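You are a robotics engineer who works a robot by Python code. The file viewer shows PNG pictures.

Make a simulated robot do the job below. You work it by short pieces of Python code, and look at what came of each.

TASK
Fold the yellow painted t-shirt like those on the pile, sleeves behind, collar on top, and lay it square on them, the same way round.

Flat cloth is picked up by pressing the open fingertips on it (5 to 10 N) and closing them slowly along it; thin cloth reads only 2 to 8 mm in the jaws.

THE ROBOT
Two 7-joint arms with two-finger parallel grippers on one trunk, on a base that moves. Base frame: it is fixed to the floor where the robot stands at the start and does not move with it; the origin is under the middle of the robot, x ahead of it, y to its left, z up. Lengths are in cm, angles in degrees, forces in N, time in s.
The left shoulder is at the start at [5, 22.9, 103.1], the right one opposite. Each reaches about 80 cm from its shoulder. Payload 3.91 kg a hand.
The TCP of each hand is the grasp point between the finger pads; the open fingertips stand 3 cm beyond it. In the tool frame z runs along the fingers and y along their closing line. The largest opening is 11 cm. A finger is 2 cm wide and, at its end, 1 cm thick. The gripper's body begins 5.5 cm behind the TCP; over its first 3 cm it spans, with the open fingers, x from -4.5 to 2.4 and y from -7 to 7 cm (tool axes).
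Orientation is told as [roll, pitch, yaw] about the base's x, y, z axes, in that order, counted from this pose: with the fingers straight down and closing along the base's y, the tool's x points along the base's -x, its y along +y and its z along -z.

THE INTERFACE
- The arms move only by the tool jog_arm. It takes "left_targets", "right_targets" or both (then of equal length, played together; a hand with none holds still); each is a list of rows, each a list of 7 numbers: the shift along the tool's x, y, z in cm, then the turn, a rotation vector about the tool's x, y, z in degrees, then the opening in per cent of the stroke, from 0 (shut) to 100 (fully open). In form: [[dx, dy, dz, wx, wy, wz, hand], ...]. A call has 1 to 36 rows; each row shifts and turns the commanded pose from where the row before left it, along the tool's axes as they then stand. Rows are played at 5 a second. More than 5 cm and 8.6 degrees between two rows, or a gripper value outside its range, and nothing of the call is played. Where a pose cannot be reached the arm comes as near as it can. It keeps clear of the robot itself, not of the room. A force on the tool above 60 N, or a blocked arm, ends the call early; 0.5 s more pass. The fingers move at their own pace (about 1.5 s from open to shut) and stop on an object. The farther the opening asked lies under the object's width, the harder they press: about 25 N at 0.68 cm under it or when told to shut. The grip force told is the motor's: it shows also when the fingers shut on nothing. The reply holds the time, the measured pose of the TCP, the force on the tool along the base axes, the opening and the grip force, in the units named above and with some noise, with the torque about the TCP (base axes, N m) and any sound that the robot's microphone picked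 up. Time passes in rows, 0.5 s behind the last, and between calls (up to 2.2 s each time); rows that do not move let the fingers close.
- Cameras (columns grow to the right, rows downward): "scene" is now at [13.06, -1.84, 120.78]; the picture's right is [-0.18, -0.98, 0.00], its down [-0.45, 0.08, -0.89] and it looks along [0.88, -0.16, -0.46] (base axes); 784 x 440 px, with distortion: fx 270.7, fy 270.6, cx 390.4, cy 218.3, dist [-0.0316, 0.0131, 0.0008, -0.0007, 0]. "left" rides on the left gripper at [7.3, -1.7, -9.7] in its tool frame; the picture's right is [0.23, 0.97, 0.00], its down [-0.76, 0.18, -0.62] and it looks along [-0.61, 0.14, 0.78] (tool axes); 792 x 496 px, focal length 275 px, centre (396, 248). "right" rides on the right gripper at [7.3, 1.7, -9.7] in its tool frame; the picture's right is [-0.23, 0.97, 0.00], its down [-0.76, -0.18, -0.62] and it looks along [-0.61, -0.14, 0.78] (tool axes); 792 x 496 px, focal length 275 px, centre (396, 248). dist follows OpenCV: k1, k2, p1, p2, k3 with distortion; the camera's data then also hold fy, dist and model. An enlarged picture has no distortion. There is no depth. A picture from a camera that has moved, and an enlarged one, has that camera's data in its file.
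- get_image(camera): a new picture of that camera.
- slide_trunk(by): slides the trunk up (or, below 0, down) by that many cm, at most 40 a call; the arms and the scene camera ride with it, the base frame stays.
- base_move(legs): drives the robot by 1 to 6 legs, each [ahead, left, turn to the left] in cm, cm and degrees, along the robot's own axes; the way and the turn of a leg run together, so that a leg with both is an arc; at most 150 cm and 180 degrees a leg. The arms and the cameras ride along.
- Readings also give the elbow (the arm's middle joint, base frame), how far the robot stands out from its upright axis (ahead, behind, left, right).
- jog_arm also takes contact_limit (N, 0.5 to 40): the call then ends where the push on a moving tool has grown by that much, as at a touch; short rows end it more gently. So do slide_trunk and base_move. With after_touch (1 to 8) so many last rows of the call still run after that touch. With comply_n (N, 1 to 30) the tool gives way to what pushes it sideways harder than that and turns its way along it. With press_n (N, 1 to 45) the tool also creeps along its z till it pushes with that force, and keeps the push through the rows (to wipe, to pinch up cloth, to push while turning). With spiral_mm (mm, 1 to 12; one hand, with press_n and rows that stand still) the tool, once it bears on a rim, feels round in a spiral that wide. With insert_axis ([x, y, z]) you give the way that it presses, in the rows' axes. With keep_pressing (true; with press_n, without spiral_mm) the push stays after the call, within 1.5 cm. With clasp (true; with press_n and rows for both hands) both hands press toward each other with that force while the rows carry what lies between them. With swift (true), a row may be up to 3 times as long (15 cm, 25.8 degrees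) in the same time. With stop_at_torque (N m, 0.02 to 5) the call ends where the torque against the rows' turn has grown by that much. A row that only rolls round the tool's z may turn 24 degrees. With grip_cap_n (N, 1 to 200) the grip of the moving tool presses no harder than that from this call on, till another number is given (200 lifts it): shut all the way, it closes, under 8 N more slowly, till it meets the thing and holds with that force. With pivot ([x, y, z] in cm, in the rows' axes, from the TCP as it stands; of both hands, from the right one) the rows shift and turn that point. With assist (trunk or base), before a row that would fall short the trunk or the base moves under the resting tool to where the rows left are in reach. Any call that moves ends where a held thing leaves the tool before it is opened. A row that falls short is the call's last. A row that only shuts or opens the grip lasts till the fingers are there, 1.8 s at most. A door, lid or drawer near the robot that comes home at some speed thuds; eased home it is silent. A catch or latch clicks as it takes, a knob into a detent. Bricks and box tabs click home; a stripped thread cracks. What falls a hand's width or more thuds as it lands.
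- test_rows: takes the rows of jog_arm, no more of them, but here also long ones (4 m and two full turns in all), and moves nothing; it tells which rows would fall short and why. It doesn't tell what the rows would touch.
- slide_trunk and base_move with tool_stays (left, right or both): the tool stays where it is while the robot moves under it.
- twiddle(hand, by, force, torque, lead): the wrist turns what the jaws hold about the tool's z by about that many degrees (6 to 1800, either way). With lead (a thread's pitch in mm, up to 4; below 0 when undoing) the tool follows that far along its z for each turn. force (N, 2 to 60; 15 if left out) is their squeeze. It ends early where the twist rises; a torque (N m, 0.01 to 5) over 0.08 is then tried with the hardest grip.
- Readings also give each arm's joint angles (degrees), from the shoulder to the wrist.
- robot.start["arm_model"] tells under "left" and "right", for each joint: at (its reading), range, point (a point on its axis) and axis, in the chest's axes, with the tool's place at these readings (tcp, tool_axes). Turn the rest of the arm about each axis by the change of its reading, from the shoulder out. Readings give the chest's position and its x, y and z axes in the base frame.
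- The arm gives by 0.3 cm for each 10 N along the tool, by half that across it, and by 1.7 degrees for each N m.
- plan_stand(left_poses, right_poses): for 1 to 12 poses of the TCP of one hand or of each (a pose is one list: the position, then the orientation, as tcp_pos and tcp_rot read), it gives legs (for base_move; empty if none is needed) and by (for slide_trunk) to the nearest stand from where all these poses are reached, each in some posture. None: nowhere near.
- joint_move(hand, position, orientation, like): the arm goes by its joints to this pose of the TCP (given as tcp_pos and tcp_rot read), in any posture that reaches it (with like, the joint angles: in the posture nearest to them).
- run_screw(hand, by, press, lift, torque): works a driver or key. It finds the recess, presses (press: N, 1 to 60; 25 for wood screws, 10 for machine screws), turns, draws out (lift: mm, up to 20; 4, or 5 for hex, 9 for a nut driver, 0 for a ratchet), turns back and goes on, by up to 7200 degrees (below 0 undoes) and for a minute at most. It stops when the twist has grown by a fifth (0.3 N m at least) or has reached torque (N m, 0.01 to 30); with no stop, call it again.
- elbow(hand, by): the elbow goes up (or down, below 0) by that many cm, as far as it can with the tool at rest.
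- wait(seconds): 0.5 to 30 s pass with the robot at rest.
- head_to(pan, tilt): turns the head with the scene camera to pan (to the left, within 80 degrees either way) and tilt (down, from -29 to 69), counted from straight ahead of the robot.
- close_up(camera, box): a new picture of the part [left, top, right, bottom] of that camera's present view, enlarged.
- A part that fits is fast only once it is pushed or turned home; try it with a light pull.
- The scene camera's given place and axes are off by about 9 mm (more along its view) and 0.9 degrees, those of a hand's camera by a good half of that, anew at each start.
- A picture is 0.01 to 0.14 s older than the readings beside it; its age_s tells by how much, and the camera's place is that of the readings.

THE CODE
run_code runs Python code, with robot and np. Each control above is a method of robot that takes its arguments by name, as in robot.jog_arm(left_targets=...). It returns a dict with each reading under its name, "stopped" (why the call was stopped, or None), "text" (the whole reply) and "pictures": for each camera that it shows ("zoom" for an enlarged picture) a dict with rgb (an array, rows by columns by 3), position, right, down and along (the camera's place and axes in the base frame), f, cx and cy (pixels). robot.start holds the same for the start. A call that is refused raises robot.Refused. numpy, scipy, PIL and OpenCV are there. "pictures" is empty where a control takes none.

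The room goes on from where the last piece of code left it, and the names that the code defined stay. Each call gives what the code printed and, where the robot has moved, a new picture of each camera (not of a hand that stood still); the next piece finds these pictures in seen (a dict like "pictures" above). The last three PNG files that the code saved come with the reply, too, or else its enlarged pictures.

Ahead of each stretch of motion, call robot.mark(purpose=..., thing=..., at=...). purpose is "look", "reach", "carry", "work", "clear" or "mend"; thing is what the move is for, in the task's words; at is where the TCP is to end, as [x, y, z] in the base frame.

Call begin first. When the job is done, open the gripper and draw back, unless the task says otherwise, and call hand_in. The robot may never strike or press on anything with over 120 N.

Request:
begin()

```text
The code runs in /workdir/runs/start0.
t: 0.0
left_tcp_pos: [45.42, 10.76, 106.96]
left_tcp_rot: [-0.1, 0.1, 0.1]
left_force: [0.0, 0.0, 0.0]
left_wrist_torque: [0.0, 0.0, 0.0]
left_finger_gap: 10.99
left_gripper_force: 0.0
left_joint angles: [127.8, 25.8, -102.3, 84.0, -56.8, 98.5, -122.9]
left_elbow: [28.01, 34.6, 120.4]
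right_tcp_pos: [37.01, -28.13, 104.01]
right_tcp_rot: [0.1, -0.4, -0.2]
right_force: [0.0, 0.0, 0.0]
right_wrist_torque: [0.0, 0.0, 0.0]
right_finger_gap: 10.99
right_gripper_force: 0.1
right_joint angles: [150.0, 57.6, -125.0, 110.8, -56.9, 97.0, -134.2]
right_elbow: [14.99, -48.18, 118.08]
trunk travel left (down, up): [-25.1, 25.2]
robot x, y, heading: [0.16, 0.4, -0.0]
stands out: [50.0, 30.0, 41.0, 55.0]
chest position: [0.0, -0.0, 103.12]
chest axes: [[1.0, 0.0, 0.0], [0.0, 1.0, 0.0], [0.0, 0.0, 1.0]]
head pan, tilt: [-10.3, 27.1]
at 0 s; pictures: scene, right, left
```

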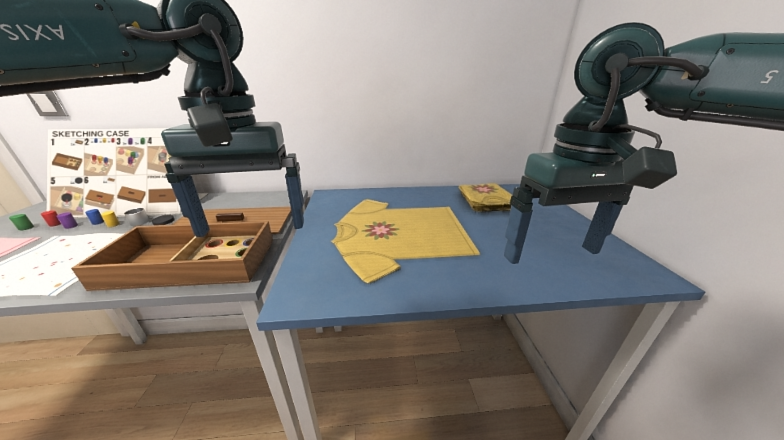

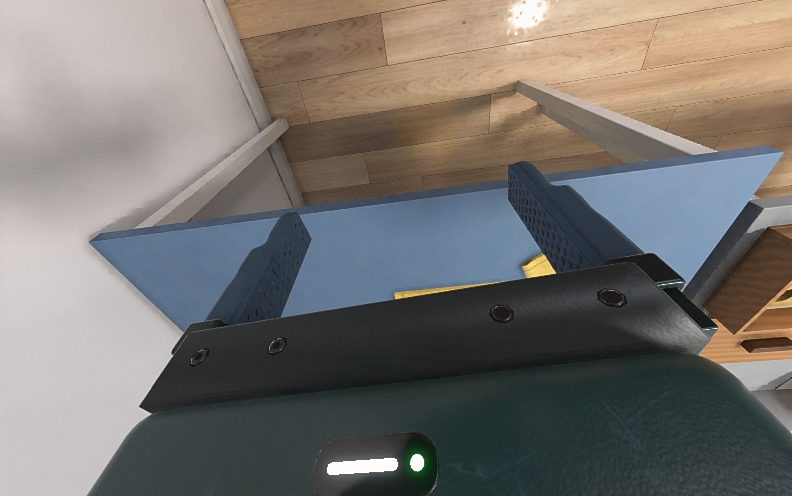

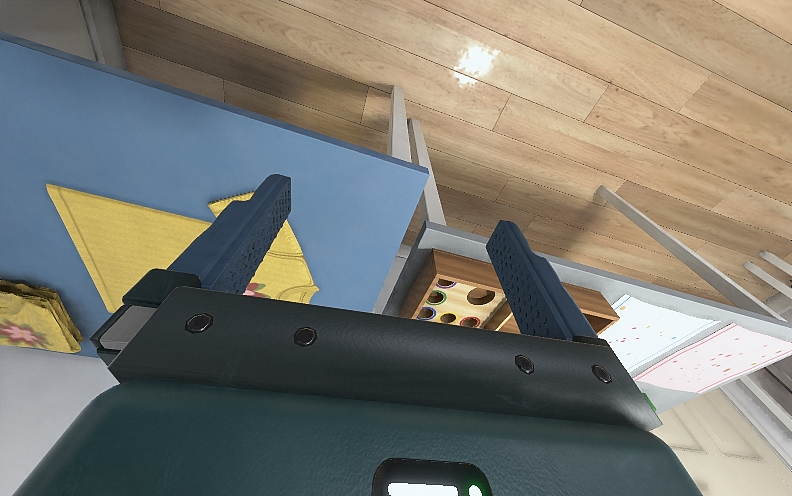

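```python
from PIL import Image
print(robot.start.keys())
for k,v in robot.start['pictures'].items():
    print(k,{a:b for a,b in v.items() if a!='rgb'})
print(robot.start['arm_model'])
z1=robot.close_up(camera='scene',box=[310,170,530,295])
z2=robot.close_up(camera='scene',box=[440,170,530,225])
z3=robot.close_up(camera='left',box=[0,250,130,370])
for z in (z1,z2,z3):
    print({a:b for a,b in z['pictures']['zoom'].items() if a!='rgb'}, z['pictures']['zoom']['rgb'].shape)
```

```text
dict_keys(['stopped', 'text', 't', 'left_tcp_pos', 'left_tcp_rot', 'left_force', 'left_wrist_torque', 'left_finger_gap', 'left_gripper_force', 'left_joint angles', 'left_elbow', 'right_tcp_pos', 'right_tcp_rot', 'right_force', 'right_wrist_torque', 'right_finger_gap', 'right_gripper_force', 'right_joint angles', 'right_elbow', 'trunk travel left (down, up)', 'robot x, y, heading', 'stands out', 'chest position', 'chest axes', 'head pan, tilt', 'pictures', 'arm_model'])
scene {'position': array([ 13.06,  -1.84, 120.78]), 'right': array([-0.1785, -0.9839,  0.    ]), 'down': array([-0.4485,  0.0813, -0.8901]), 'along': array([ 0.8758, -0.1588, -0.4558]), 'f': 270.7, 'cx': 390.4, 'cy': 218.3, 'fy': 270.6, 'dist': array([-0.0316,  0.0131,  0.0008, -0.0007,  0.    ]), 'model': 'radial', 'age_s': 0.042}
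right {'position': array([ 29.63, -26.53, 113.76]), 'right': array([0.2323, 0.9726, 0.0022]), 'down': array([ 0.7581, -0.1825,  0.6261]), 'along': array([ 0.6094, -0.1438, -0.7797]), 'f': 275.3, 'cx': 396.0, 'cy': 248.0, 'age_s': 0.035}
left {'position': array([ 38.13,   9.01, 116.69]), 'right': array([-2.262e-01,  9.741e-01, -7.000e-04]), 'down': array([0.7641, 0.1779, 0.6201]), 'along': array([ 0.6042,  0.1397, -0.7845]), 'f': 275.3, 'cx': 396.0, 'cy': 248.0, 'age_s': 0.036}
{'left': {'at': [127.81, 25.77, -102.34, 83.98, -56.8, 98.52, -122.92], 'range': [[-66.0, 170.0], [-23.0, 147.0], [-147.0, 147.0], [2.0, 144.0], [-164.0, 164.0], [-115.0, 115.0], [-172.0, 172.0]], 'point': [[5.0, 16.46, 0.0], [5.0, 22.9, 0.0], [11.62, 26.94, 5.13], [27.99, 34.62, 17.3], [34.48, 27.7, 19.81], [45.46, 10.78, 22.85], [45.45, 10.77, 17.35]], 'axis': [[0.0, -1.0, 0.0], [-0.6131, 0.0, 0.79], [-0.7115, -0.4347, -0.5521], [0.5256, 0.1924, -0.8287], [-0.5385, 0.8294, -0.149], [0.8389, 0.5443, -0.0024], [0.0015, 0.002, 1.0]], 'slides': [False, False, False, False, False, False, False], 'tcp': [45.43, 10.75, 3.85], 'tool_axes': [[-1.0, -0.001, 0.0015], [-0.001, 1.0, -0.002], [-0.0015, -0.002, -1.0]]}, 'right': {'at': [149.95, 57.57, -125.01, 110.75, -56.94, 96.97, -134.15], 'range': [[-66.0, 170.0], [-23.0, 147.0], [-147.0, 147.0], [2.0, 144.0], [-164.0, 164.0], [-115.0, 115.0], [-172.0, 172.0]], 'point': [[5.0, -16.46, 0.0], [5.0, -22.9, 0.0], [7.5, -30.75, 4.32], [15.01, -48.19, 15.01], [22.76, -42.64, 17.32], [36.9, -28.16, 19.9], [36.93, -28.15, 14.4]], 'axis': [[0.0, -1.0, 0.0], [0.8656, 0.0, -0.5007], [0.2685, -0.844, 0.4642], [-0.4666, 0.3076, 0.8292], [0.6929, 0.7098, 0.1266], [-0.7152, 0.6989, -0.0039], [0.0065, 0.001, -1.0]], 'slides': [False, False, False, False, False, False, False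], 'tcp': [37.02, -28.14, 0.9], 'tool_axes': [[-1.0, 0.0032, -0.0065], [0.0032, 1.0, 0.001], [0.0065, 0.001, -1.0]]}}
{'position': array([ 13.06,  -1.84, 120.78]), 'right': array([-0.1785, -0.9839,  0.    ]), 'down': array([-0.4485,  0.0813, -0.8901]), 'along': array([ 0.8758, -0.1588, -0.4558]), 'f': 950.8, 'cx': 285.9, 'cy': 171.5, 'age_s': 0.042} (443, 784, 3)
{'position': array([ 13.06,  -1.84, 120.78]), 'right': array([-0.1785, -0.9839,  0.    ]), 'down': array([-0.4485,  0.0813, -0.8901]), 'along': array([ 0.8758, -0.1588, -0.4558]), 'f': 2159.9, 'cx': -368.8, 'cy': 389.6, 'age_s': 0.042} (443, 784, 3)
{'position': array([ 38.13,   9.01, 116.69]), 'right': array([-2.262e-01,  9.741e-01, -7.000e-04]), 'down': array([0.7641, 0.1779, 0.6201]), 'along': array([ 0.6042,  0.1397, -0.7845]), 'f': 1138.0, 'cx': 1636.8, 'cy': -8.3, 'age_s': 0.036} (496, 792, 3)
at 0 s; pictures: 002_zoom.png, 003_zoom.png, 004_zoom.png
```

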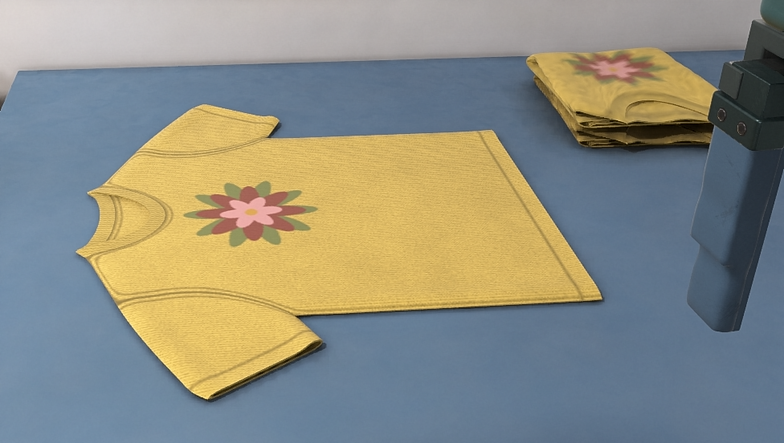

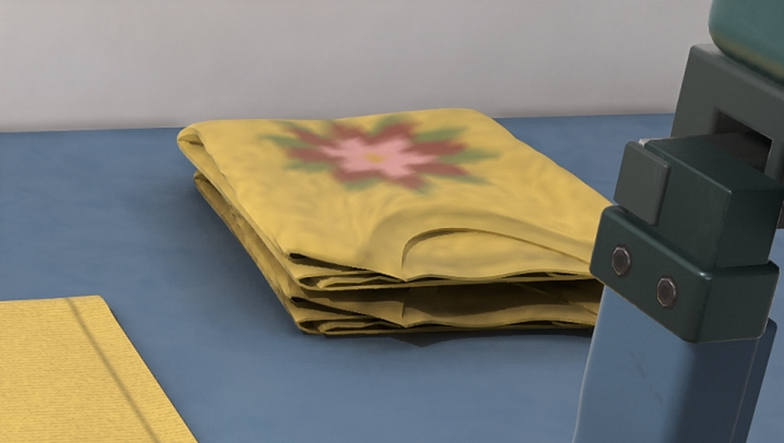

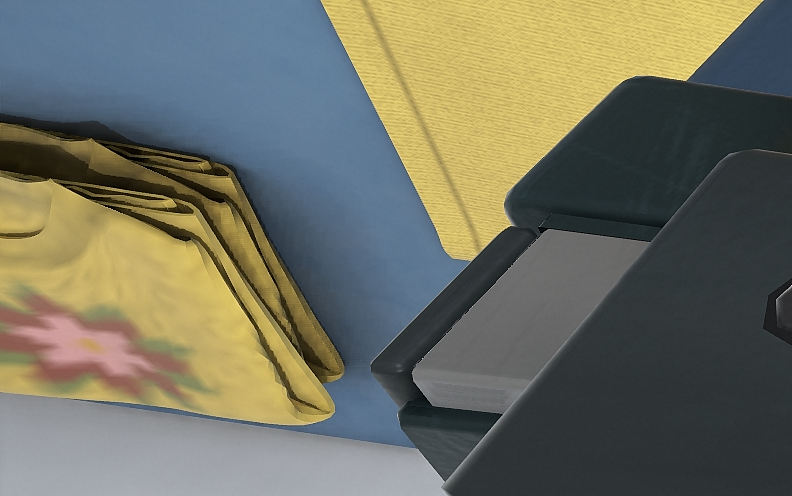

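```python
import cv2
def ray(cam,u,v):
    fy=cam.get('fy',cam['f'])
    if 'dist' in cam and cam['dist'] is not None:
        K=np.array([[cam['f'],0,cam['cx']],[0,fy,cam['cy']],[0,0,1]])
        p=cv2.undistortPoints(np.array([[[u,v]]],float),K,np.array(cam['dist']))[0,0]
    else:
        p=np.array([(u-cam['cx'])/cam['f'],(v-cam['cy'])/fy])
    d=p[0]*np.array(cam['right'])+p[1]*np.array(cam['down'])+np.array(cam['along'])
    return np.array(cam['position'],float),d/np.linalg.norm(d)
def onz(cam,u,v,z):
    o,d=ray(cam,u,v); return o+d*(z-o[2])/d[2]
def tri(obs):
    A=np.zeros((3,3));b=np.zeros(3);R=[]
    for c,u,v in obs:
        o,d=ray(c,u,v);M=np.eye(3)-np.outer(d,d);A+=M;b+=M@o;R.append((o,M))
    p=np.linalg.solve(A,b)
    return p.round(2),[round(float(np.linalg.norm(M@(p-o))),2) for o,M in R]
def proj(cam,P):
    P=np.atleast_2d(P)-np.array(cam['position'])
    x=P@np.array(cam['right']);y=P@np.array(cam['down']);z=P@np.array(cam['along'])
    x=x/z;y=y/z
    if 'dist' in cam:
        k1,k2,p1,p2,k3=cam['dist'];r2=x*x+y*y;f=1+k1*r2+k2*r2**2+k3*r2**3
        x,y=x*f+2*p1*x*y+p2*(r2+2*x*x),y*f+p1*(r2+2*y*y)+2*p2*x*y
    return np.stack([x*cam['f']+cam['cx'],y*cam.get('fy',cam['f'])+cam['cy']],1)
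S0=robot.start['pictures']['scene'];L0=robot.start['pictures']['left'];R0=robot.start['pictures']['right']
Z1=z1['pictures']['zoom'];Z2=z2['pictures']['zoom'];Z3=z3['pictures']['zoom']
print('table FL',tri([(S0,257,323),(L0,429,168),(R0,783,151)]))
print('table FR',tri([(S0,705,292),(R0,89,241)]))
print('hem near',tri([(Z1,603,298),(L0,47,184),(R0,394,292)]))
print('hem far',tri([(Z1,493,130),(Z3,446,258)]))
print('sleeve',tri([(Z1,324,342),(L0,208,205),(R0,521,267)]))
print('pile top corner',tri([(Z2,288,254),(Z3,192,238)]))
print('pile bot corner',tri([(Z2,300,331),(Z3,229,165)]))
print('pile flower',tri([(Z2,375,158),(Z3,92,345)]))
```

```text
table FL (array([51.71, 16.25, 80.91]), [0.45, 0.54, 0.23])
table FR (array([ 42.92, -74.64,  81.96]), [0.41, 0.41])
hem near (array([ 65.95, -35.36,  80.35]), [0.27, 0.11, 0.34])
hem far (array([ 95.43, -38.08,  80.74]), [0.06, 0.06])
sleeve (array([ 64.28, -13.7 ,  80.67]), [0.13, 0.07, 0.09])
pile top corner (array([ 91.81, -44.76,  83.71]), [0.01, 0.01])
pile bot corner (array([ 90.1 , -44.93,  80.87]), [0.02, 0.02])
pile flower (array([102.95, -54.62,  83.28]), [0.05, 0.05])
at 0 s; pictures: none, as the robot has not moved
```

```python
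def topview(cam,z,xr=(40,120),yr=(-80,25),s=10,name=None,grid=True):
    xs=np.arange(xr[1],xr[0],-1/s);ys=np.arange(yr[1],yr[0],-1/s)
    X,Y=np.meshgrid(xs,ys,indexing='ij')
    P=np.stack([X.ravel(),Y.ravel(),np.full(X.size,z)],1)
    uv=proj(cam,P).astype(np.float32)
    bad=((P-np.array(cam['position']))@np.array(cam['along']))<1
    uv[bad]=-10
    im=cv2.remap(np.ascontiguousarray(cam['rgb']),uv[:,0].reshape(X.shape),uv[:,1].reshape(X.shape),cv2.INTER_CUBIC)
    if grid:
        ov=im.copy()
        for x in range(int(np.ceil(xr[0]/5))*5,int(xr[1])+1,5):
            r=int(round((xr[1]-x)*s));cv2.line(ov,(0,r),(im.shape[1],r),(255,255,255),1)
        for y in range(int(np.ceil(yr[0]/5))*5,int(yr[1])+1,5):
            c=int(round((yr[1]-y)*s));cv2.line(ov,(c,0),(c,im.shape[0]),(255,255,255),1)
        im=cv2.addWeighted(ov,0.25,im,0.75,0)
        for x in range(int(np.ceil(xr[0]/5))*5,int(xr[1])+1,5):
            r=int(round((xr[1]-x)*s));cv2.putText(im,str(x),(2,r-2),0,0.4,(255,0,0),1)
        for y in range(int(np.ceil(yr[0]/5))*5,int(yr[1])+1,5):
            c=int(round((yr[1]-y)*s));cv2.putText(im,str(y),(c+2,12),0,0.4,(255,0,0),1)
    if name: Image.fromarray(im).save(name)
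    return im
topview(Z1,80.6,name='t1.png');topview(S0,80.6,xr=(35,125),yr=(-85,30),s=8,name='t0.png')
topview(Z2,83.5,xr=(80,120),yr=(-75,-35),s=20,name='t2.png')
for n,(u,v) in dict(hemN=(603,298),hemF=(493,130),pitN=(297,315),pitF=(269,138),slN1=(324,342),slN2=(207,399),slF1=(279,119),slF2=(203,104),colN=(77,253),colF=(88,193),neckN=(90,259),neckF=(104,184),shN=(118,304),shF=(137,152),flower=(251,212)).items():
    print(n,onz(Z1,u,v,80.8).round(1))
for uv in [(313,190),(257,323),(705,292),(520,184)]: print(onz(S0,*uv,80.6).round(1))
```

```text
hemN [ 65.7 -35.   80.8]
hemF [ 95.2 -38.   80.8]
pitN [ 67.7 -12.5  80.8]
pitF [ 97.3 -15.4  80.8]
slN1 [ 64.3 -13.8  80.8]
slN2 [59.9 -5.3 80.8]
slF1 [101.7 -17.2  80.8]
slF2 [107.1  -9.9  80.8]
colN [78.9  3.  80.8]
colF [88.9  2.2 80.8]
neckN [77.8  2.  80.8]
neckF [90.4  0.8 80.8]
shN [71.3 -0.  80.8]
shF [96.5 -2.4 80.8]
flower [ 83.  -11.5  80.8]
[121.1  10.9  80.6]
[52.6 16.3 80.6]
[ 44.  -76.4  80.6]
[112.6 -77.5  80.6]
at 0 s; pictures: t1.png, t0.png, t2.png
```

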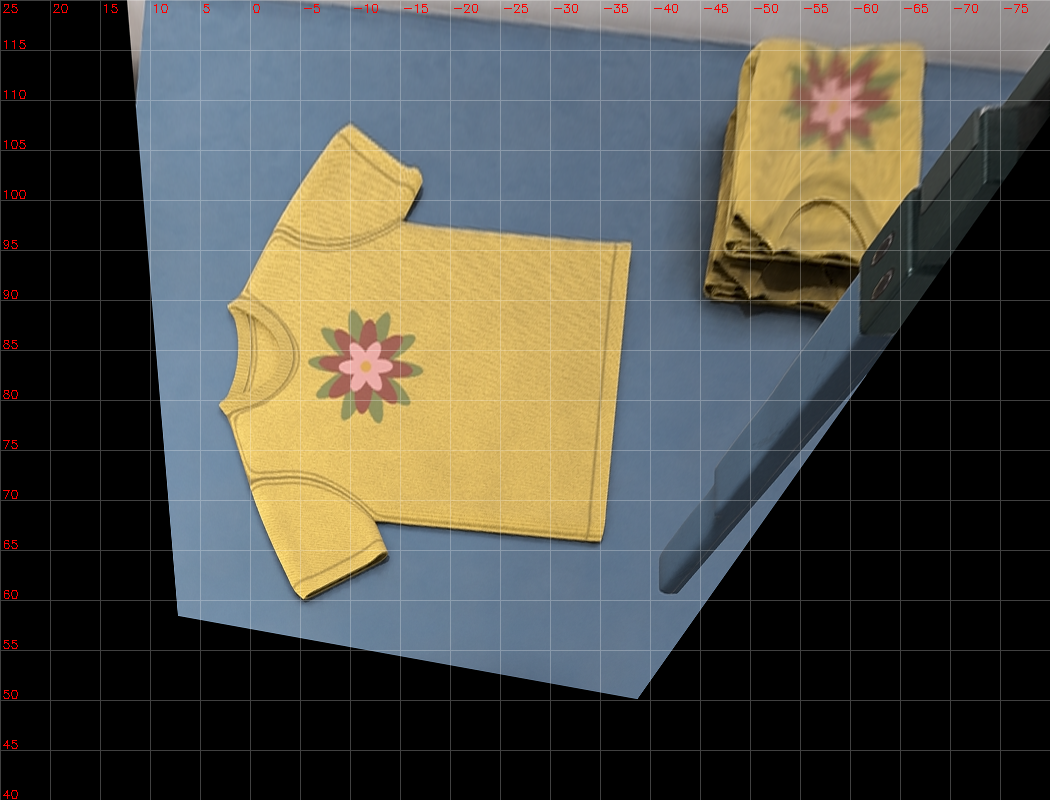

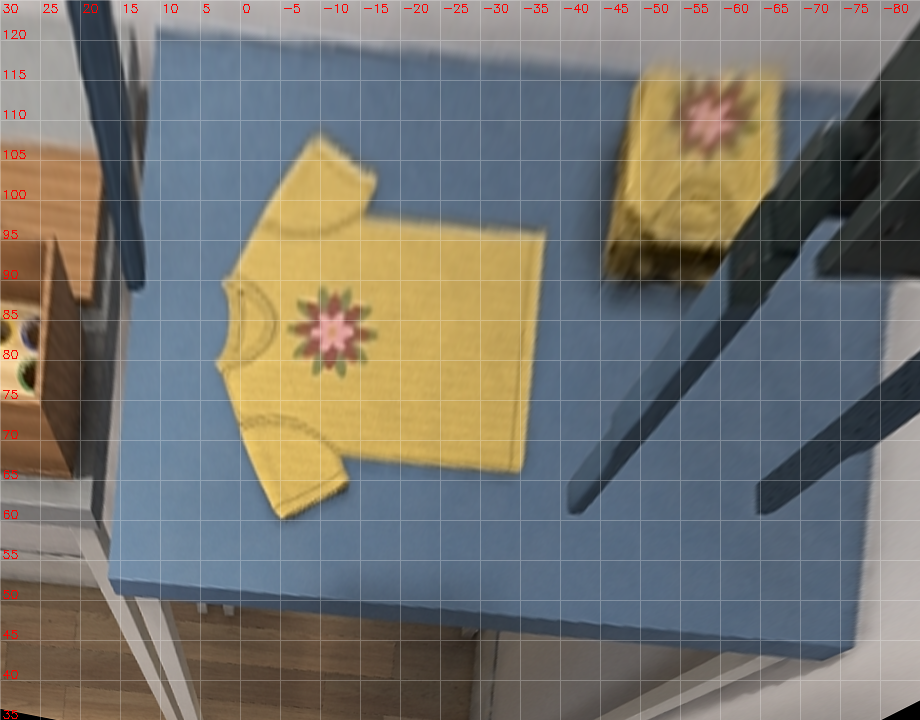

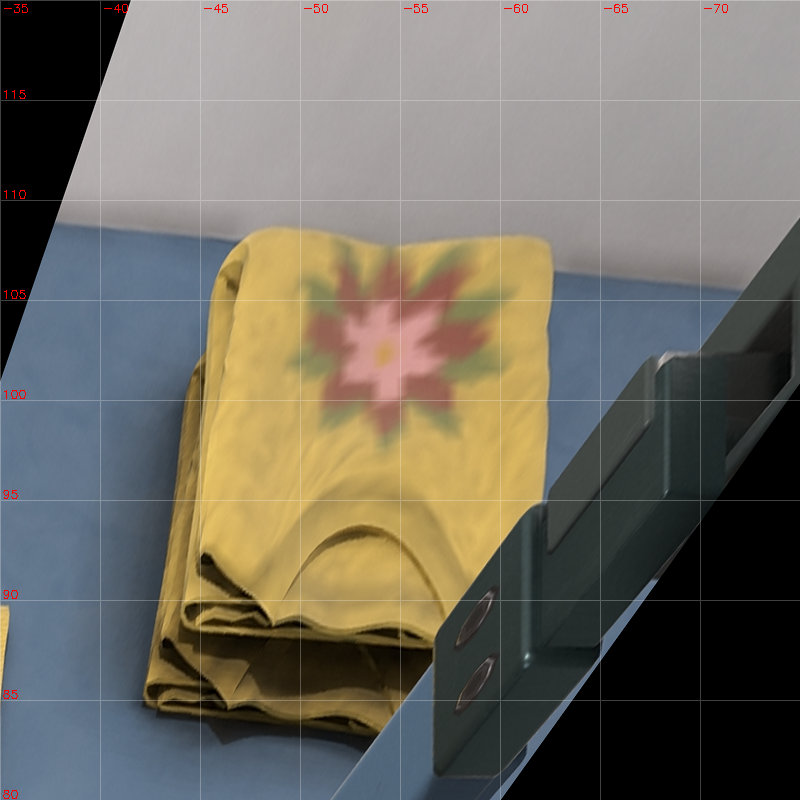

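```python
from scipy.spatial.transform import Rotation as Rot
from scipy.optimize import least_squares
AM=robot.start['arm_model']
def fk(hand,q):
    m=AM[hand];Rm=np.eye(3);t=np.zeros(3);pts=[]
    for i in range(7):
        a=np.array(m['axis'][i]);p=np.array(m['point'][i])
        pts.append(Rm@p+t)
        Ri=Rot.from_rotvec(a/np.linalg.norm(a)*np.radians(q[i]-m['at'][i])).as_matrix()
        t=Rm@(p-Ri@p)+t;Rm=Rm@Ri
    return Rm@np.array(m['tcp'])+t, Rm@np.array(m['tool_axes']).T, np.array(pts)
for h in ('left','right'):
    p,Rm,pts=fk(h,AM[h]['at']);print(h,p,np.linalg.norm(pts[3]-pts[1]),np.linalg.norm(pts[5]-pts[3]),np.linalg.norm(p-pts[5]))
TH=np.radians(-5.3)
RT=Rot.from_euler('z',TH).as_matrix()
def T2B(p): return RT@np.array(p,float)
def B2T(p): return np.array(p,float)@RT
# wall on the right: baseboard foot in the right camera and scene camera
for uv in [(304,205),(270,120),(222,0)]: print('R floor',B2T(onz(R0,*uv,0)).round(1))
for uv in [(503,318),(530,365),(555,415)]: print('S floor',B2T(onz(S0,*uv,0)).round(1))
for uv in [(340,327),(400,323),(480,318)]: print('S back floor',B2T(onz(S0,*uv,0)).round(1))
print('legs',B2T(onz(R0,283,122,0)).round(1),B2T(onz(R0,519,85,0)).round(1),B2T(onz(L0,397,88,0)).round(1),B2T(onz(L0,413,121,0)).round(1))
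print('wall corner dir',[B2T(ray(S0,*uv)[1]).round(3) for uv in [(580,10),(553,140)]],B2T(S0['position']))
for yaw,pit in [(0,-60),(0,-45),(0,0)]:
    for X in (103,112):
        try:
            r=robot.plan_stand(left_poses=[list(T2B([X,-36,100]))+[0,pit,-5]],right_poses=[list(T2B([X,-54,100]))+[0,pit,-5]])
            print(pit,X,r['text'])
        except Exception as e: print(e)
z4=robot.close_up(camera='scene',box=[440,230,784,440])
```

```text
left [45.43 10.75  3.85] 31.067483000719577 30.07239598036711 19.000047368362008
right [ 37.02 -28.14   0.9 ] 31.065805960895332 30.07133352546907 19.000389469692458
R floor [ 90.5 -75.5  -0. ]
R floor [ 52.8 -75.5   0. ]
R floor [ 18.  -75.4   0. ]
S floor [117.9 -74.5   0. ]
S floor [ 88.9 -74.4  -0. ]
S floor [ 67.1 -72.8   0. ]
S back floor [119.8  17.9   0. ]
S back floor [119.8 -15.3   0. ]
S back floor [119.1 -61.3  -0. ]
legs [ 54.2 -70.8   0. ] [54.4 18.   0. ] [52.9 18.   0. ] [61.8 27.7  0. ]
wall corner dir [array([ 0.809, -0.563,  0.168]), array([ 0.801, -0.576, -0.161])] [ 13.17412644  -0.62577357 120.78      ]
-60 103 legs: [[30.0, -45.0, 0.0]]
by: 0.0
-60 112 legs: None
by: None
-45 103 legs: [[30.0, -45.0, 0.0]]
by: 10.0
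-45 112 legs: None
by: None
0 103 legs: None
by: None
0 112 legs: None
by: None
at 0 s; pictures: scene, 011_zoom.png
```

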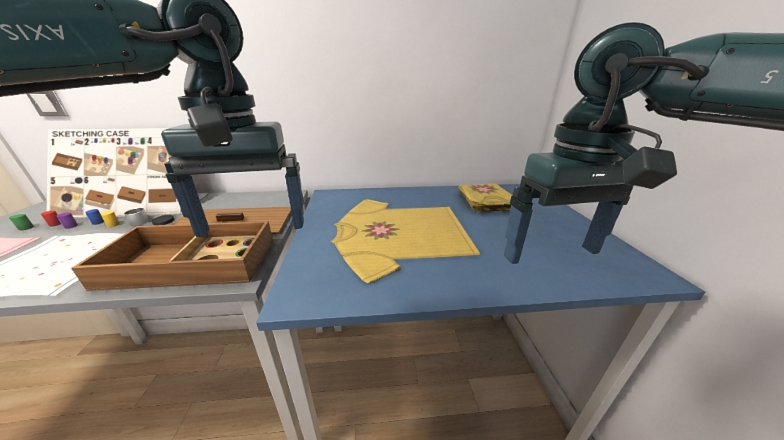

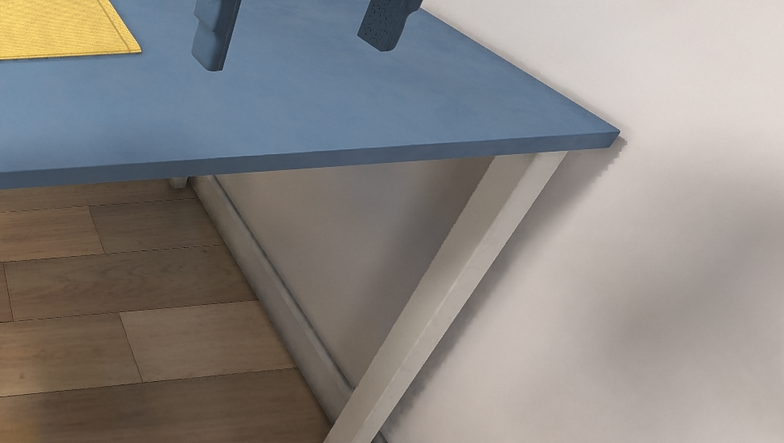

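```python
robot.mark(purpose='look',thing='the t-shirt and the table edge',at=[45.4,10.8,107.0])
r=robot.head_to(pan=-5,tilt=58)
print(r['text'])
```

```text
t: 1.4
left_tcp_pos: [45.42, 10.76, 106.97]
left_tcp_rot: [-0.1, 0.1, 0.1]
left_force: [0.2, -0.1, -0.1]
left_wrist_torque: [0.0, 0.02, 0.0]
left_finger_gap: 10.99
left_gripper_force: 0.1
left_joint angles: [127.8, 25.8, -102.3, 84.0, -56.8, 98.5, -122.9]
left_elbow: [28.01, 34.6, 120.4]
right_tcp_pos: [37.01, -28.13, 104.0]
right_tcp_rot: [0.1, -0.4, -0.2]
right_force: [0.0, -0.1, 0.0]
right_wrist_torque: [0.01, 0.0, 0.0]
right_finger_gap: 10.99
right_gripper_force: 0.1
right_joint angles: [150.0, 57.6, -125.0, 110.8, -56.9, 97.0, -134.2]
right_elbow: [14.99, -48.18, 118.08]
trunk travel left (down, up): [-25.1, 25.2]
robot x, y, heading: [0.16, 0.4, -0.0]
stands out: [50.0, 30.0, 41.0, 55.0]
chest position: [0.0, -0.0, 103.12]
chest axes: [[1.0, 0.0, 0.0], [0.0, 1.0, 0.0], [0.0, 0.0, 1.0]]
head pan, tilt: [-4.9, 58.1]
at 1 s; pictures: scene
```

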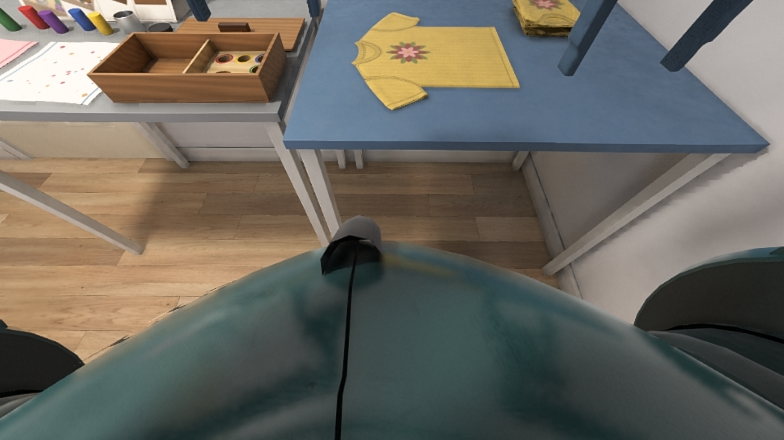

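```python
RD=np.diag([-1.,1,-1])
def rpy2R(rpy): return Rot.from_euler('xyz',rpy,degrees=True).as_matrix()@RD
def R2rpy(R): return Rot.from_matrix(R@RD).as_euler('xyz',degrees=True)
state=r
def cur(h,st=None):
    st=st or state
    return np.array(st[h+'_tcp_pos'],float),rpy2R(st[h+'_tcp_rot'])
def rows_from(p0,R0_,poses):
    rows=[];p,R=p0,R0_
    for (p1,R1,g) in poses:
        d=R.T@(np.array(p1)-p);w=np.degrees(Rot.from_matrix(R.T@R1).as_rotvec())
        rows.append([float(x) for x in (*d,*w,g)]);p,R=np.array(p1),R1
    return rows
S1=seen['scene'];print({a:b for a,b in S1.items() if a!='rgb'})
for z in (100,90,80,70,62):
    p0,R0_=cur('right')
    Rq=rpy2R([0,0,0])
    ps=[(np.array([40,-10,z-12]),Rq,0)]+[(np.array([x,0,z-12]),Rq,0) for x in np.arange(38,10,-1.0)]
    t=robot.test_rows(right_targets=rows_from(p0,R0_,ps))
    print(z,t['text'][:700]);print()
print(t.keys())
```

```text
{'position': array([ 10.46,  -0.65, 115.84]), 'right': array([-0.0856, -0.9963,  0.    ]), 'down': array([-0.8455,  0.0726, -0.529 ]), 'along': array([ 0.527 , -0.0453, -0.8486]), 'f': 270.7, 'cx': 390.4, 'cy': 218.3, 'fy': 270.6, 'dist': array([-0.0316,  0.0131,  0.0008, -0.0007,  0.    ]), 'model': 'radial', 'age_s': 0.033}
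100 right hand would fall short: row 17, 18, 19, 20, 21, 22, 23, 24, 25, 26, 27, 28, 29 (row 17: the arm would meet the robot's body; short by 1.2 cm and 0.0 degrees; no clear posture reaches the last pose from here; it does with the base -10.0 cm ahead and 0.0 to the left and the trunk moved by 15.0; with assist the robot looks for a place from which the rows are in reach)

90 right hand would fall short: row 18, 19, 20, 21, 22, 23, 24, 25, 26, 27, 28, 29 (row 18: the arm would meet the robot's body; short by 1.1 cm and 0.0 degrees; no clear posture reaches the last pose from here; it does with the base -10.0 cm ahead and 0.0 to the left and the trunk moved by 15.0; with assist the robot looks for a place from which the rows are in reach)

80 right hand would fall short: row 20, 21, 22, 23, 24, 25, 26, 27, 28, 29 (row 20: the arm would meet the robot's body; short by 0.9 cm and 0.0 degrees; no clear posture reaches the last pose from here; it does with the base -10.0 cm ahead and 0.0 to the left; with assist the robot looks for a place from which the rows are in reach)

70 right hand would fall short: row 18, 19, 20, 21, 22, 23, 24, 25, 26, 27, 28, 29 (row 18: the arm would meet the robot's body; short by 1.3 cm and 0.0 degrees; no clear posture reaches the last pose from here; it does with the base -14.1 cm ahead and 14.1 to the left; with assist the robot looks for a place from which the rows are in reach)

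62 right hand would fall short: row 14, 15, 16, 17, 18, 19, 20, 21, 22, 23, 24, 25, 26, 27, 28, 29 (row 14: the arm would meet the robot's body; short by 0.6 cm and 0.0 degrees; no clear posture reaches the last pose from here; it does with the base -20.0 cm ahead and 0.0 to the left; with assist the robot looks for a place from which the rows are in reach)

dict_keys(['stopped', 'text', 'right hand would fall short', 'pictures'])
at 1 s; pictures: scene
```

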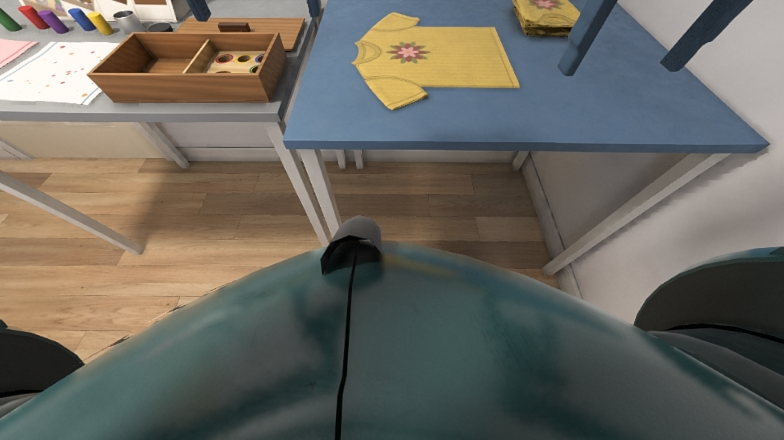

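```python
from scipy.spatial.transform import Slerp
from scipy.interpolate import PchipInterpolator
ZT=80.6
def Rz(a): return Rot.from_euler('z',a,degrees=True).as_matrix()
def Ry(a): return Rot.from_euler('y',a,degrees=True).as_matrix()
def Rx(a): return Rot.from_euler('x',a,degrees=True).as_matrix()
def poseT(tip,yaw=0,fwd=0,side=0,yaw2=0):
    """fingertip point in table frame; fwd: fingers lean to +X; side: fingers lean to +Y. returns base-frame TCP pose"""
    R=Rz(yaw2)@Ry(-fwd)@Rx(side)@Rz(yaw)@RD
    p=np.array(tip,float)-3*R[:,2]
    return RT@p,RT@R
def virt(p,R,stand,dz):
    """pose as it would be relative to the robot if it stood at stand (table frame X,Y,heading) with trunk +dz"""
    Rs=RT@Rz(stand[2]);o=T2B([stand[0],stand[1],dz])
    bx,by,bh=state['robot x, y, heading'];Rn=Rz(bh);on=np.array([state['chest position'][0],state['chest position'][1],state['chest position'][2]-103.12])
    return Rn@(Rs.T@(p-o))+on,Rn@Rs.T@R
def vtest(L,Rr,stand,dz):
    kw={}
    for h,ps in (('left',L),('right',Rr)):
        if ps: kw[h+'_targets']=rows_from(*cur(h),[(*virt(p,R,stand,dz),30) for p,R in ps])
    return robot.test_rows(**kw)['text']
key=[(62.5,5,0),(62.5,0,0),(62,20,20),(57,45,45),(70,33,30),(84,18,10),(86,14,0),(75,2,0)]
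for dz in (0,10,18):
    L=[poseT([X,0,ZT+h],90,f) for X,h,f in key]
    keyR=[(71,5,0),(71,0,0),(66,12,15),(57,36,40),(70,24,25),(84,9,10),(86,6,0),(84,2,0)]
    Rr=[poseT([X,-27.3,ZT+h],-90,f) for X,h,f in keyR]
    print(dz,vtest(L,Rr,(22,-14,0),dz))
```

```text
0 every row is in reach
10 every row is in reach
18 right hand would fall short: row 4 (row 4: joint 4 at its end (1 is at the shoulder); short by 2.1 cm and 2.0 degrees; another posture of the arm reaches the last pose; with assist the robot looks for a place from which the rows are in reach)
at 1 s; pictures: scene
```

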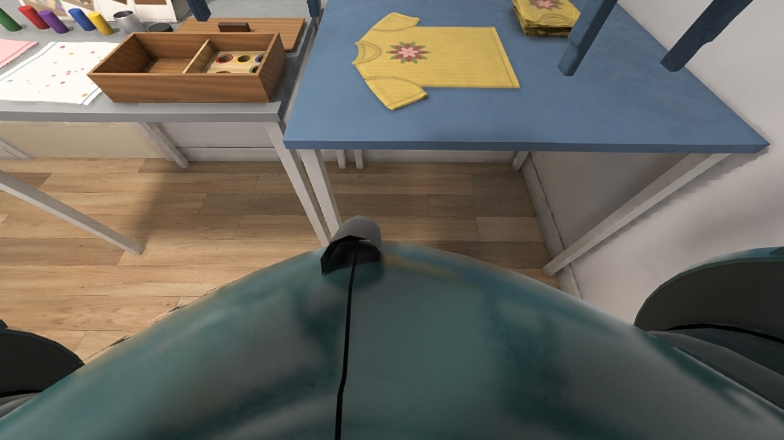

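```python
def show(st,keys=('tcp_pos','tcp_rot','force','finger_gap','gripper_force','joint angles','elbow')):
    print('t',st['t'],'stopped',st['stopped'],'base',st['robot x, y, heading'],'chest',st['chest position'],'out',st['stands out'])
    for h in ('left','right'):
        p,R=cur(h,st)
        print(h,'tipT',B2T(p+3*R[:,2]).round(2),'elbowT',B2T(st[h+'_elbow']).round(1),{k:st[h+'_'+k] for k in keys if k not in('elbow',)})
    extra=[l for l in st['text'].split('\n') if not l.startswith(('left_','right_','t:','trunk travel','robot x','stands out','chest ','head pan'))]
    if extra: print(extra)
tgt=T2B([22,-14,0])
robot.mark(purpose='reach',thing='the yellow t-shirt',at=[float(x) for x in T2B([67,-3,107])])
state=robot.base_move(legs=[[float(tgt[0]-0.16),float(tgt[1]-0.4),-5.3]])
state=robot.head_to(pan=0,tilt=42)
show(state)
```

```text
t 4.8 stopped None base [20.55, -17.54, -5.3] chest [20.28, -17.36, 103.11] out [50.0, 30.0, 41.0, 55.0]
left tipT [ 67.2   -4.62 103.94] elbowT [ 49.7  19.3 120.4] {'tcp_pos': [66.49, -10.8, 106.94], 'tcp_rot': [-0.1, 0.1, -5.1], 'force': [0.6, -0.1, 0.3], 'finger_gap': 10.99, 'gripper_force': 0.1, 'joint angles': [127.8, 25.8, -102.3, 84.0, -56.8, 98.5, -122.9]}
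right tipT [ 58.88 -43.5  101.01] elbowT [ 36.9 -63.6 118.1] {'tcp_pos': [54.59, -48.76, 104.01], 'tcp_rot': [0.1, -0.4, -5.4], 'force': [0.1, 0.2, 0.1], 'finger_gap': 10.99, 'gripper_force': 0.1, 'joint angles': [150.0, 57.6, -125.0, 110.8, -56.9, 97.0, -134.2]}
at 5 s; pictures: scene, right, left
```

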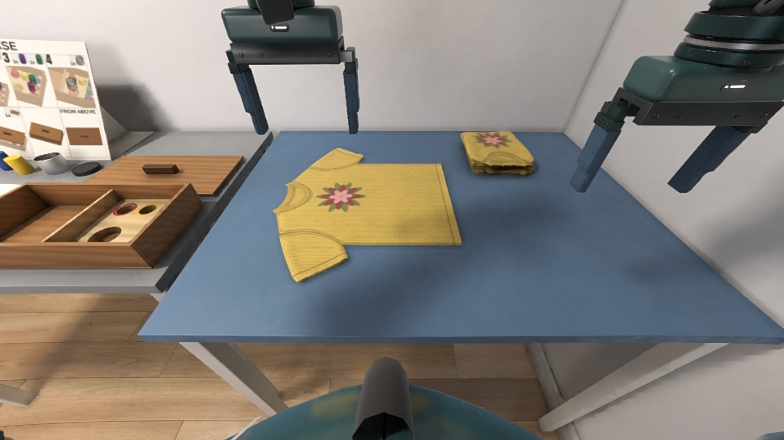

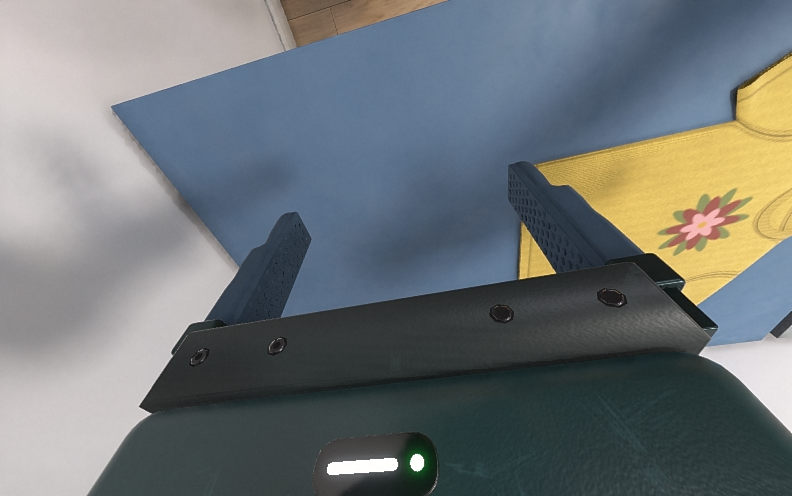

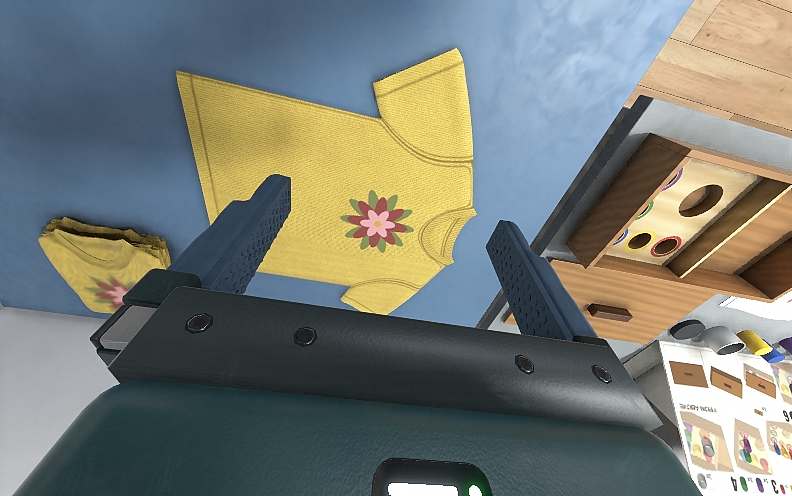

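```python
def camT(c):
    c=dict(c)
    for k in ('position','right','down','along'): c[k]=B2T(c[k])
    return c
def zoom(cam,box):
    return camT(robot.close_up(camera=cam,box=box)['pictures']['zoom'])
S2=camT(seen['scene']);L2=camT(seen['left']);R2=camT(seen['right'])
Za=zoom('scene',[240,140,500,290]);Zb=zoom('scene',[445,118,560,185]);Zc=zoom('left',[30,205,190,320])
print('flower',tri([(S2,341,197),(L2,377,224),(R2,704,224)]))
print('hemN',tri([(S2,462,244),(L2,176,70)]))
print('pitN',tri([(S2,343,245),(L2,381,118),(R2,736,121)]))
print('tipN',tri([(S2,296,282),(L2,457,48)]))
a=topview(Za,80.7,xr=(55,112),yr=(-35,15),s=12);b=topview(L2,80.7,xr=(55,112),yr=(-35,15),s=12)
Image.fromarray(np.hstack([a,b])).save('a.png')
Image.fromarray(Zb['rgb']).save('b.png');Image.fromarray(Zc['rgb']).save('c.png')
```

```text
flower (array([83.34, -3.94, 80.75]), [0.24, 0.23, 0.16])
hemN (array([ 68.7 , -29.01,  80.79]), [0.17, 0.17])
pitN (array([68.48, -6.37, 80.55]), [0.13, 0.11, 0.05])
tipN (array([59.89,  0.11, 81.01]), [0.07, 0.07])
at 5 s; pictures: a.png, b.png, c.png
```

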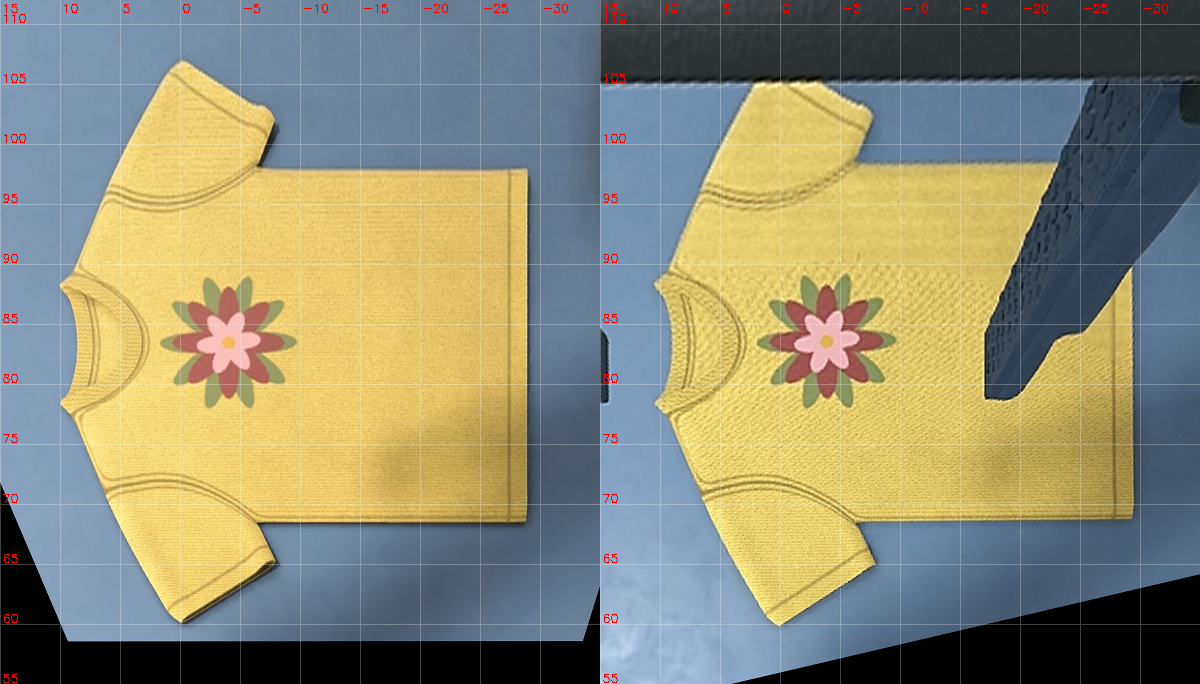

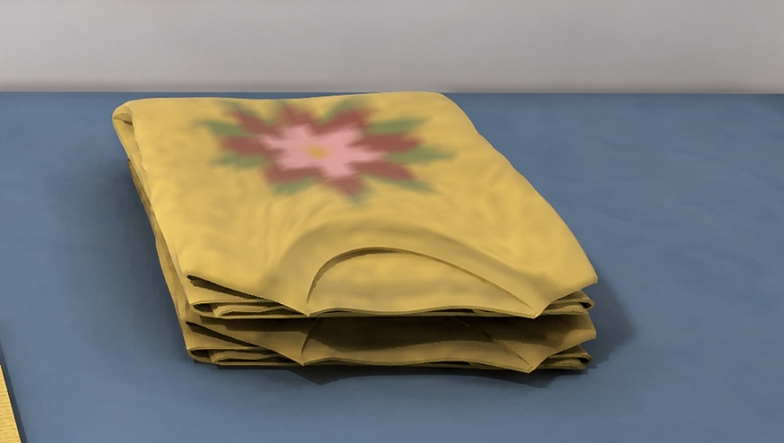

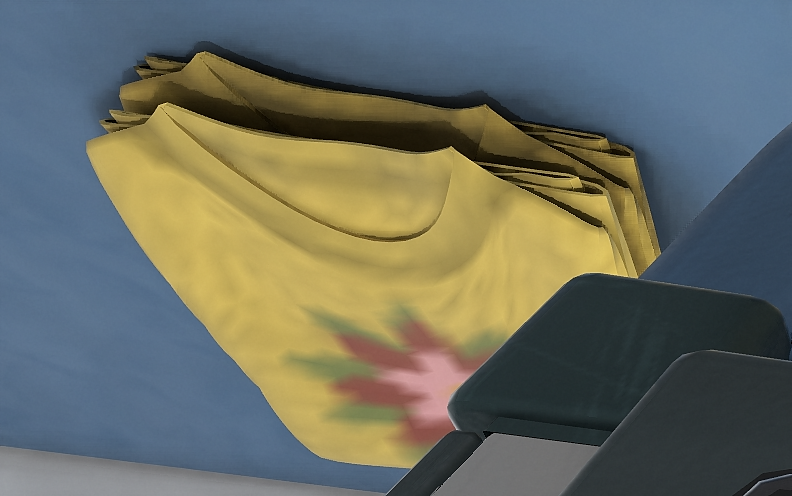

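```python
Z2T=camT(Z2);Z3T=camT(Z3)
print('top shoulder L',tri([(Zb,187,276),(Zc,605,227),(Z2T,288,254),(Z3T,192,238)]))
print('top shoulder R',tri([(Zb,597,279),(Zc,87,143)]))
print('collar tip L',tri([(Zb,307,316),(Zc,452,147),(Z2T,404,280),(Z3T,52,179)]))
print('collar tip R',tri([(Zb,539,318),(Zc,163,103)]))
print('low collar tip L',tri([(Zb,301,365),(Zc,486,105)]))
print('low collar tip R',tri([(Zb,529,372),(Zc,203,52)]))
print('bottom hem L',tri([(Zb,190,358),(Zc,634,150),(Z2T,300,331),(Z3T,229,165)]))
print('bottom hem R',tri([(Zb,590,360),(Zc,148,57)]))
print('top hem L',tri([(Zb,192,305),(Zc,606,189)]))
print('top hem R',tri([(Zb,593,305),(Zc,103,121)]))
print('far R',tri([(Zb,443,94),(Zc,322,457)]))
print('far L',tri([(Zb,113,113),(Z2T,178,137),(Z3T,334,412)]))
print('flower',tri([(Zb,318,151),(Z2T,375,158),(Z3T,92,345)]))
topview(Zb,83.4,xr=(85,120),yr=(-60,-30),s=22,name='a.png')
show(state)
```

```text
top shoulder L (array([ 95.75, -36.29,  83.54]), [0.25, 0.16, 0.12, 0.05])
top shoulder R (array([ 95.66, -52.61,  83.43]), [0.26, 0.26])
collar tip L (array([ 92.97, -40.32,  83.47]), [0.32, 0.26, 0.12, 0.12])
collar tip R (array([ 93.57, -49.73,  82.96]), [0.3, 0.3])
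low collar tip L (array([ 92.71, -40.66,  81.33]), [0.26, 0.26])
low collar tip R (array([ 92.61, -49.61,  81.13]), [0.31, 0.31])
bottom hem L (array([ 94.41, -36.77,  80.56]), [0.22, 0.23, 0.11, 0.09])
bottom hem R (array([ 94. , -52.6,  80.6]), [0.11, 0.11])
top hem L (array([ 94.6 , -36.47,  82.76]), [0.14, 0.14])
top hem R (array([ 95.32, -52.69,  82.53]), [0.32, 0.32])
far R (array([113.3 , -52.47,  83.18]), [0.24, 0.24])
far L (array([112.4 , -36.73,  82.59]), [0.17, 0.16, 0.04])
flower (array([107.3 , -44.76,  83.25]), [0.26, 0.07, 0.19])
t 4.8 stopped None base [20.55, -17.54, -5.3] chest [20.28, -17.36, 103.11] out [50.0, 30.0, 41.0, 55.0]
left tipT [ 67.2   -4.62 103.94] elbowT [ 49.7  19.3 120.4] {'tcp_pos': [66.49, -10.8, 106.94], 'tcp_rot': [-0.1, 0.1, -5.1], 'force': [0.6, -0.1, 0.3], 'finger_gap': 10.99, 'gripper_force': 0.1, 'joint angles': [127.8, 25.8, -102.3, 84.0, -56.8, 98.5, -122.9]}
right tipT [ 58.88 -43.5  101.01] elbowT [ 36.9 -63.6 118.1] {'tcp_pos': [54.59, -48.76, 104.01], 'tcp_rot': [0.1, -0.4, -5.4], 'force': [0.1, 0.2, 0.1], 'finger_gap': 10.99, 'gripper_force': 0.1, 'joint angles': [150.0, 57.6, -125.0, 110.8, -56.9, 97.0, -134.2]}
at 5 s; pictures: a.png
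```

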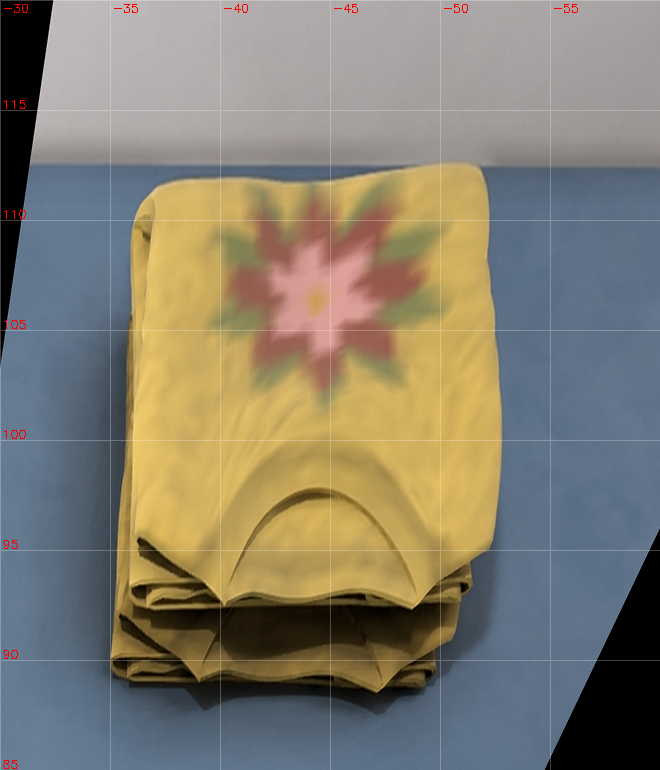

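```python
def curT(h,st=None):
    p,R=cur(h,st);return B2T(p+3*R[:,2]),RT.T@R
def oriT(yaw=0,fwd=0,side=0,yaw2=0): return Rz(yaw2)@Ry(-fwd)@Rx(side)@Rz(yaw)@RD
def tip2pose(tip,R): return RT@(np.array(tip,float)-3*R[:,2]),RT@R
from scipy.interpolate import CubicSpline
from scipy.spatial.transform import RotationSpline
def path(h,keys,n,g0=None,ease=True,start=None):
    """keys: list of (u, tipT, R_T, opening%), u in (0,1]; gives n poses (base frame)"""
    t0,R0_=start if start is not None else curT(h)
    if g0 is None: g0=keys[0][3]
    us=[0]+[k[0] for k in keys]
    P=PchipInterpolator(us,np.array([t0]+[k[1] for k in keys],float))
    G=PchipInterpolator(us,[g0]+[k[3] for k in keys])
    Sl=Slerp(us,Rot.from_matrix([R0_]+[k[2] for k in keys]))
    s=np.arange(1,n+1)/n
    if ease:
        tt=np.linspace(0,1,401);a=min(0.3,2.5/n);v=np.minimum(1,np.minimum(tt/a,(1-tt)/a))+0.05
        c=np.concatenate([[0],np.cumsum((v[1:]+v[:-1])/2)]);s=np.interp(s,tt,c/c[-1])
    s=np.clip(s,0,1)
    return [(*tip2pose(P(u),Sl(u).as_matrix()),float(np.clip(G(u),0,100))) for u in s]
def mk(L=None,Rr=None):
    kw={}
    for h,ps in (('left',L),('right',Rr)):
        if ps:
            rows=rows_from(*cur(h),ps);a=np.array(rows)
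            print(h,len(rows),'max step',np.linalg.norm(a[:,:3],axis=1).max().round(2),np.linalg.norm(a[:,3:6],axis=1).max().round(2))
            kw[h+'_targets']=rows
    return kw
def go(L=None,Rr=None,force=False,**opt):
    global state
    kw=mk(L,Rr);t=robot.test_rows(**kw)['text']
    if 'every row' not in t and not force:
        print('NOT MOVED:',t);return False
    state=robot.jog_arm(**kw,**opt);show(state);return True
def mark(purpose,thing,tip): robot.mark(purpose=purpose,thing=thing,at=[float(x) for x in T2B(tip)+np.array([0,0,3])])
mark('reach','near sleeve tip and hem corner of the t-shirt',[63.4,-0.2,ZT])
L=path('left',[(0.75,[63.6,-0.5,ZT+8],oriT(75),40),(1,[63.4,-0.2,ZT+3],oriT(90),33)],15,g0=100)
Rr=path('right',[(0.75,[70,-29,ZT+8],oriT(-75),40),(1,[71.1,-27.6,ZT+3],oriT(-90),30)],15,g0=100)
go(L,Rr)
```

```text
left 15 max step 1.81 7.9
right 15 max step 2.8 7.91
t 8.4 stopped None base [20.55, -17.54, -5.3] chest [20.28, -17.36, 103.14] out [55.0, 30.0, 46.0, 41.0]
left tipT [63.41 -0.23 83.61] elbowT [ 49.3  23.9 116.9] {'tcp_pos': [63.11, -6.09, 86.61], 'tcp_rot': [-0.1, 0.0, 84.6], 'force': [0.3, -0.2, 0.4], 'finger_gap': 3.68, 'gripper_force': 0.0, 'joint angles': [123.9, 34.6, -126.9, 111.8, -68.7, 66.5, -26.5]}
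right tipT [ 71.03 -27.62  83.54] elbowT [ 53.  -49.1 116.1] {'tcp_pos': [68.18, -34.05, 86.54], 'tcp_rot': [0.0, -0.3, -95.2], 'force': [-0.1, 0.0, -0.2], 'finger_gap': 3.22, 'gripper_force': 0.2, 'joint angles': [118.7, 23.4, -126.6, 91.2, -62.3, 67.9, -36.3]}
["left joints allow a turn about the tool's z of: [150.0, -210.0]", "right joints allow a turn about the tool's z of: [220.0, -140.0]"]
at 8 s; pictures: scene, right, left
```

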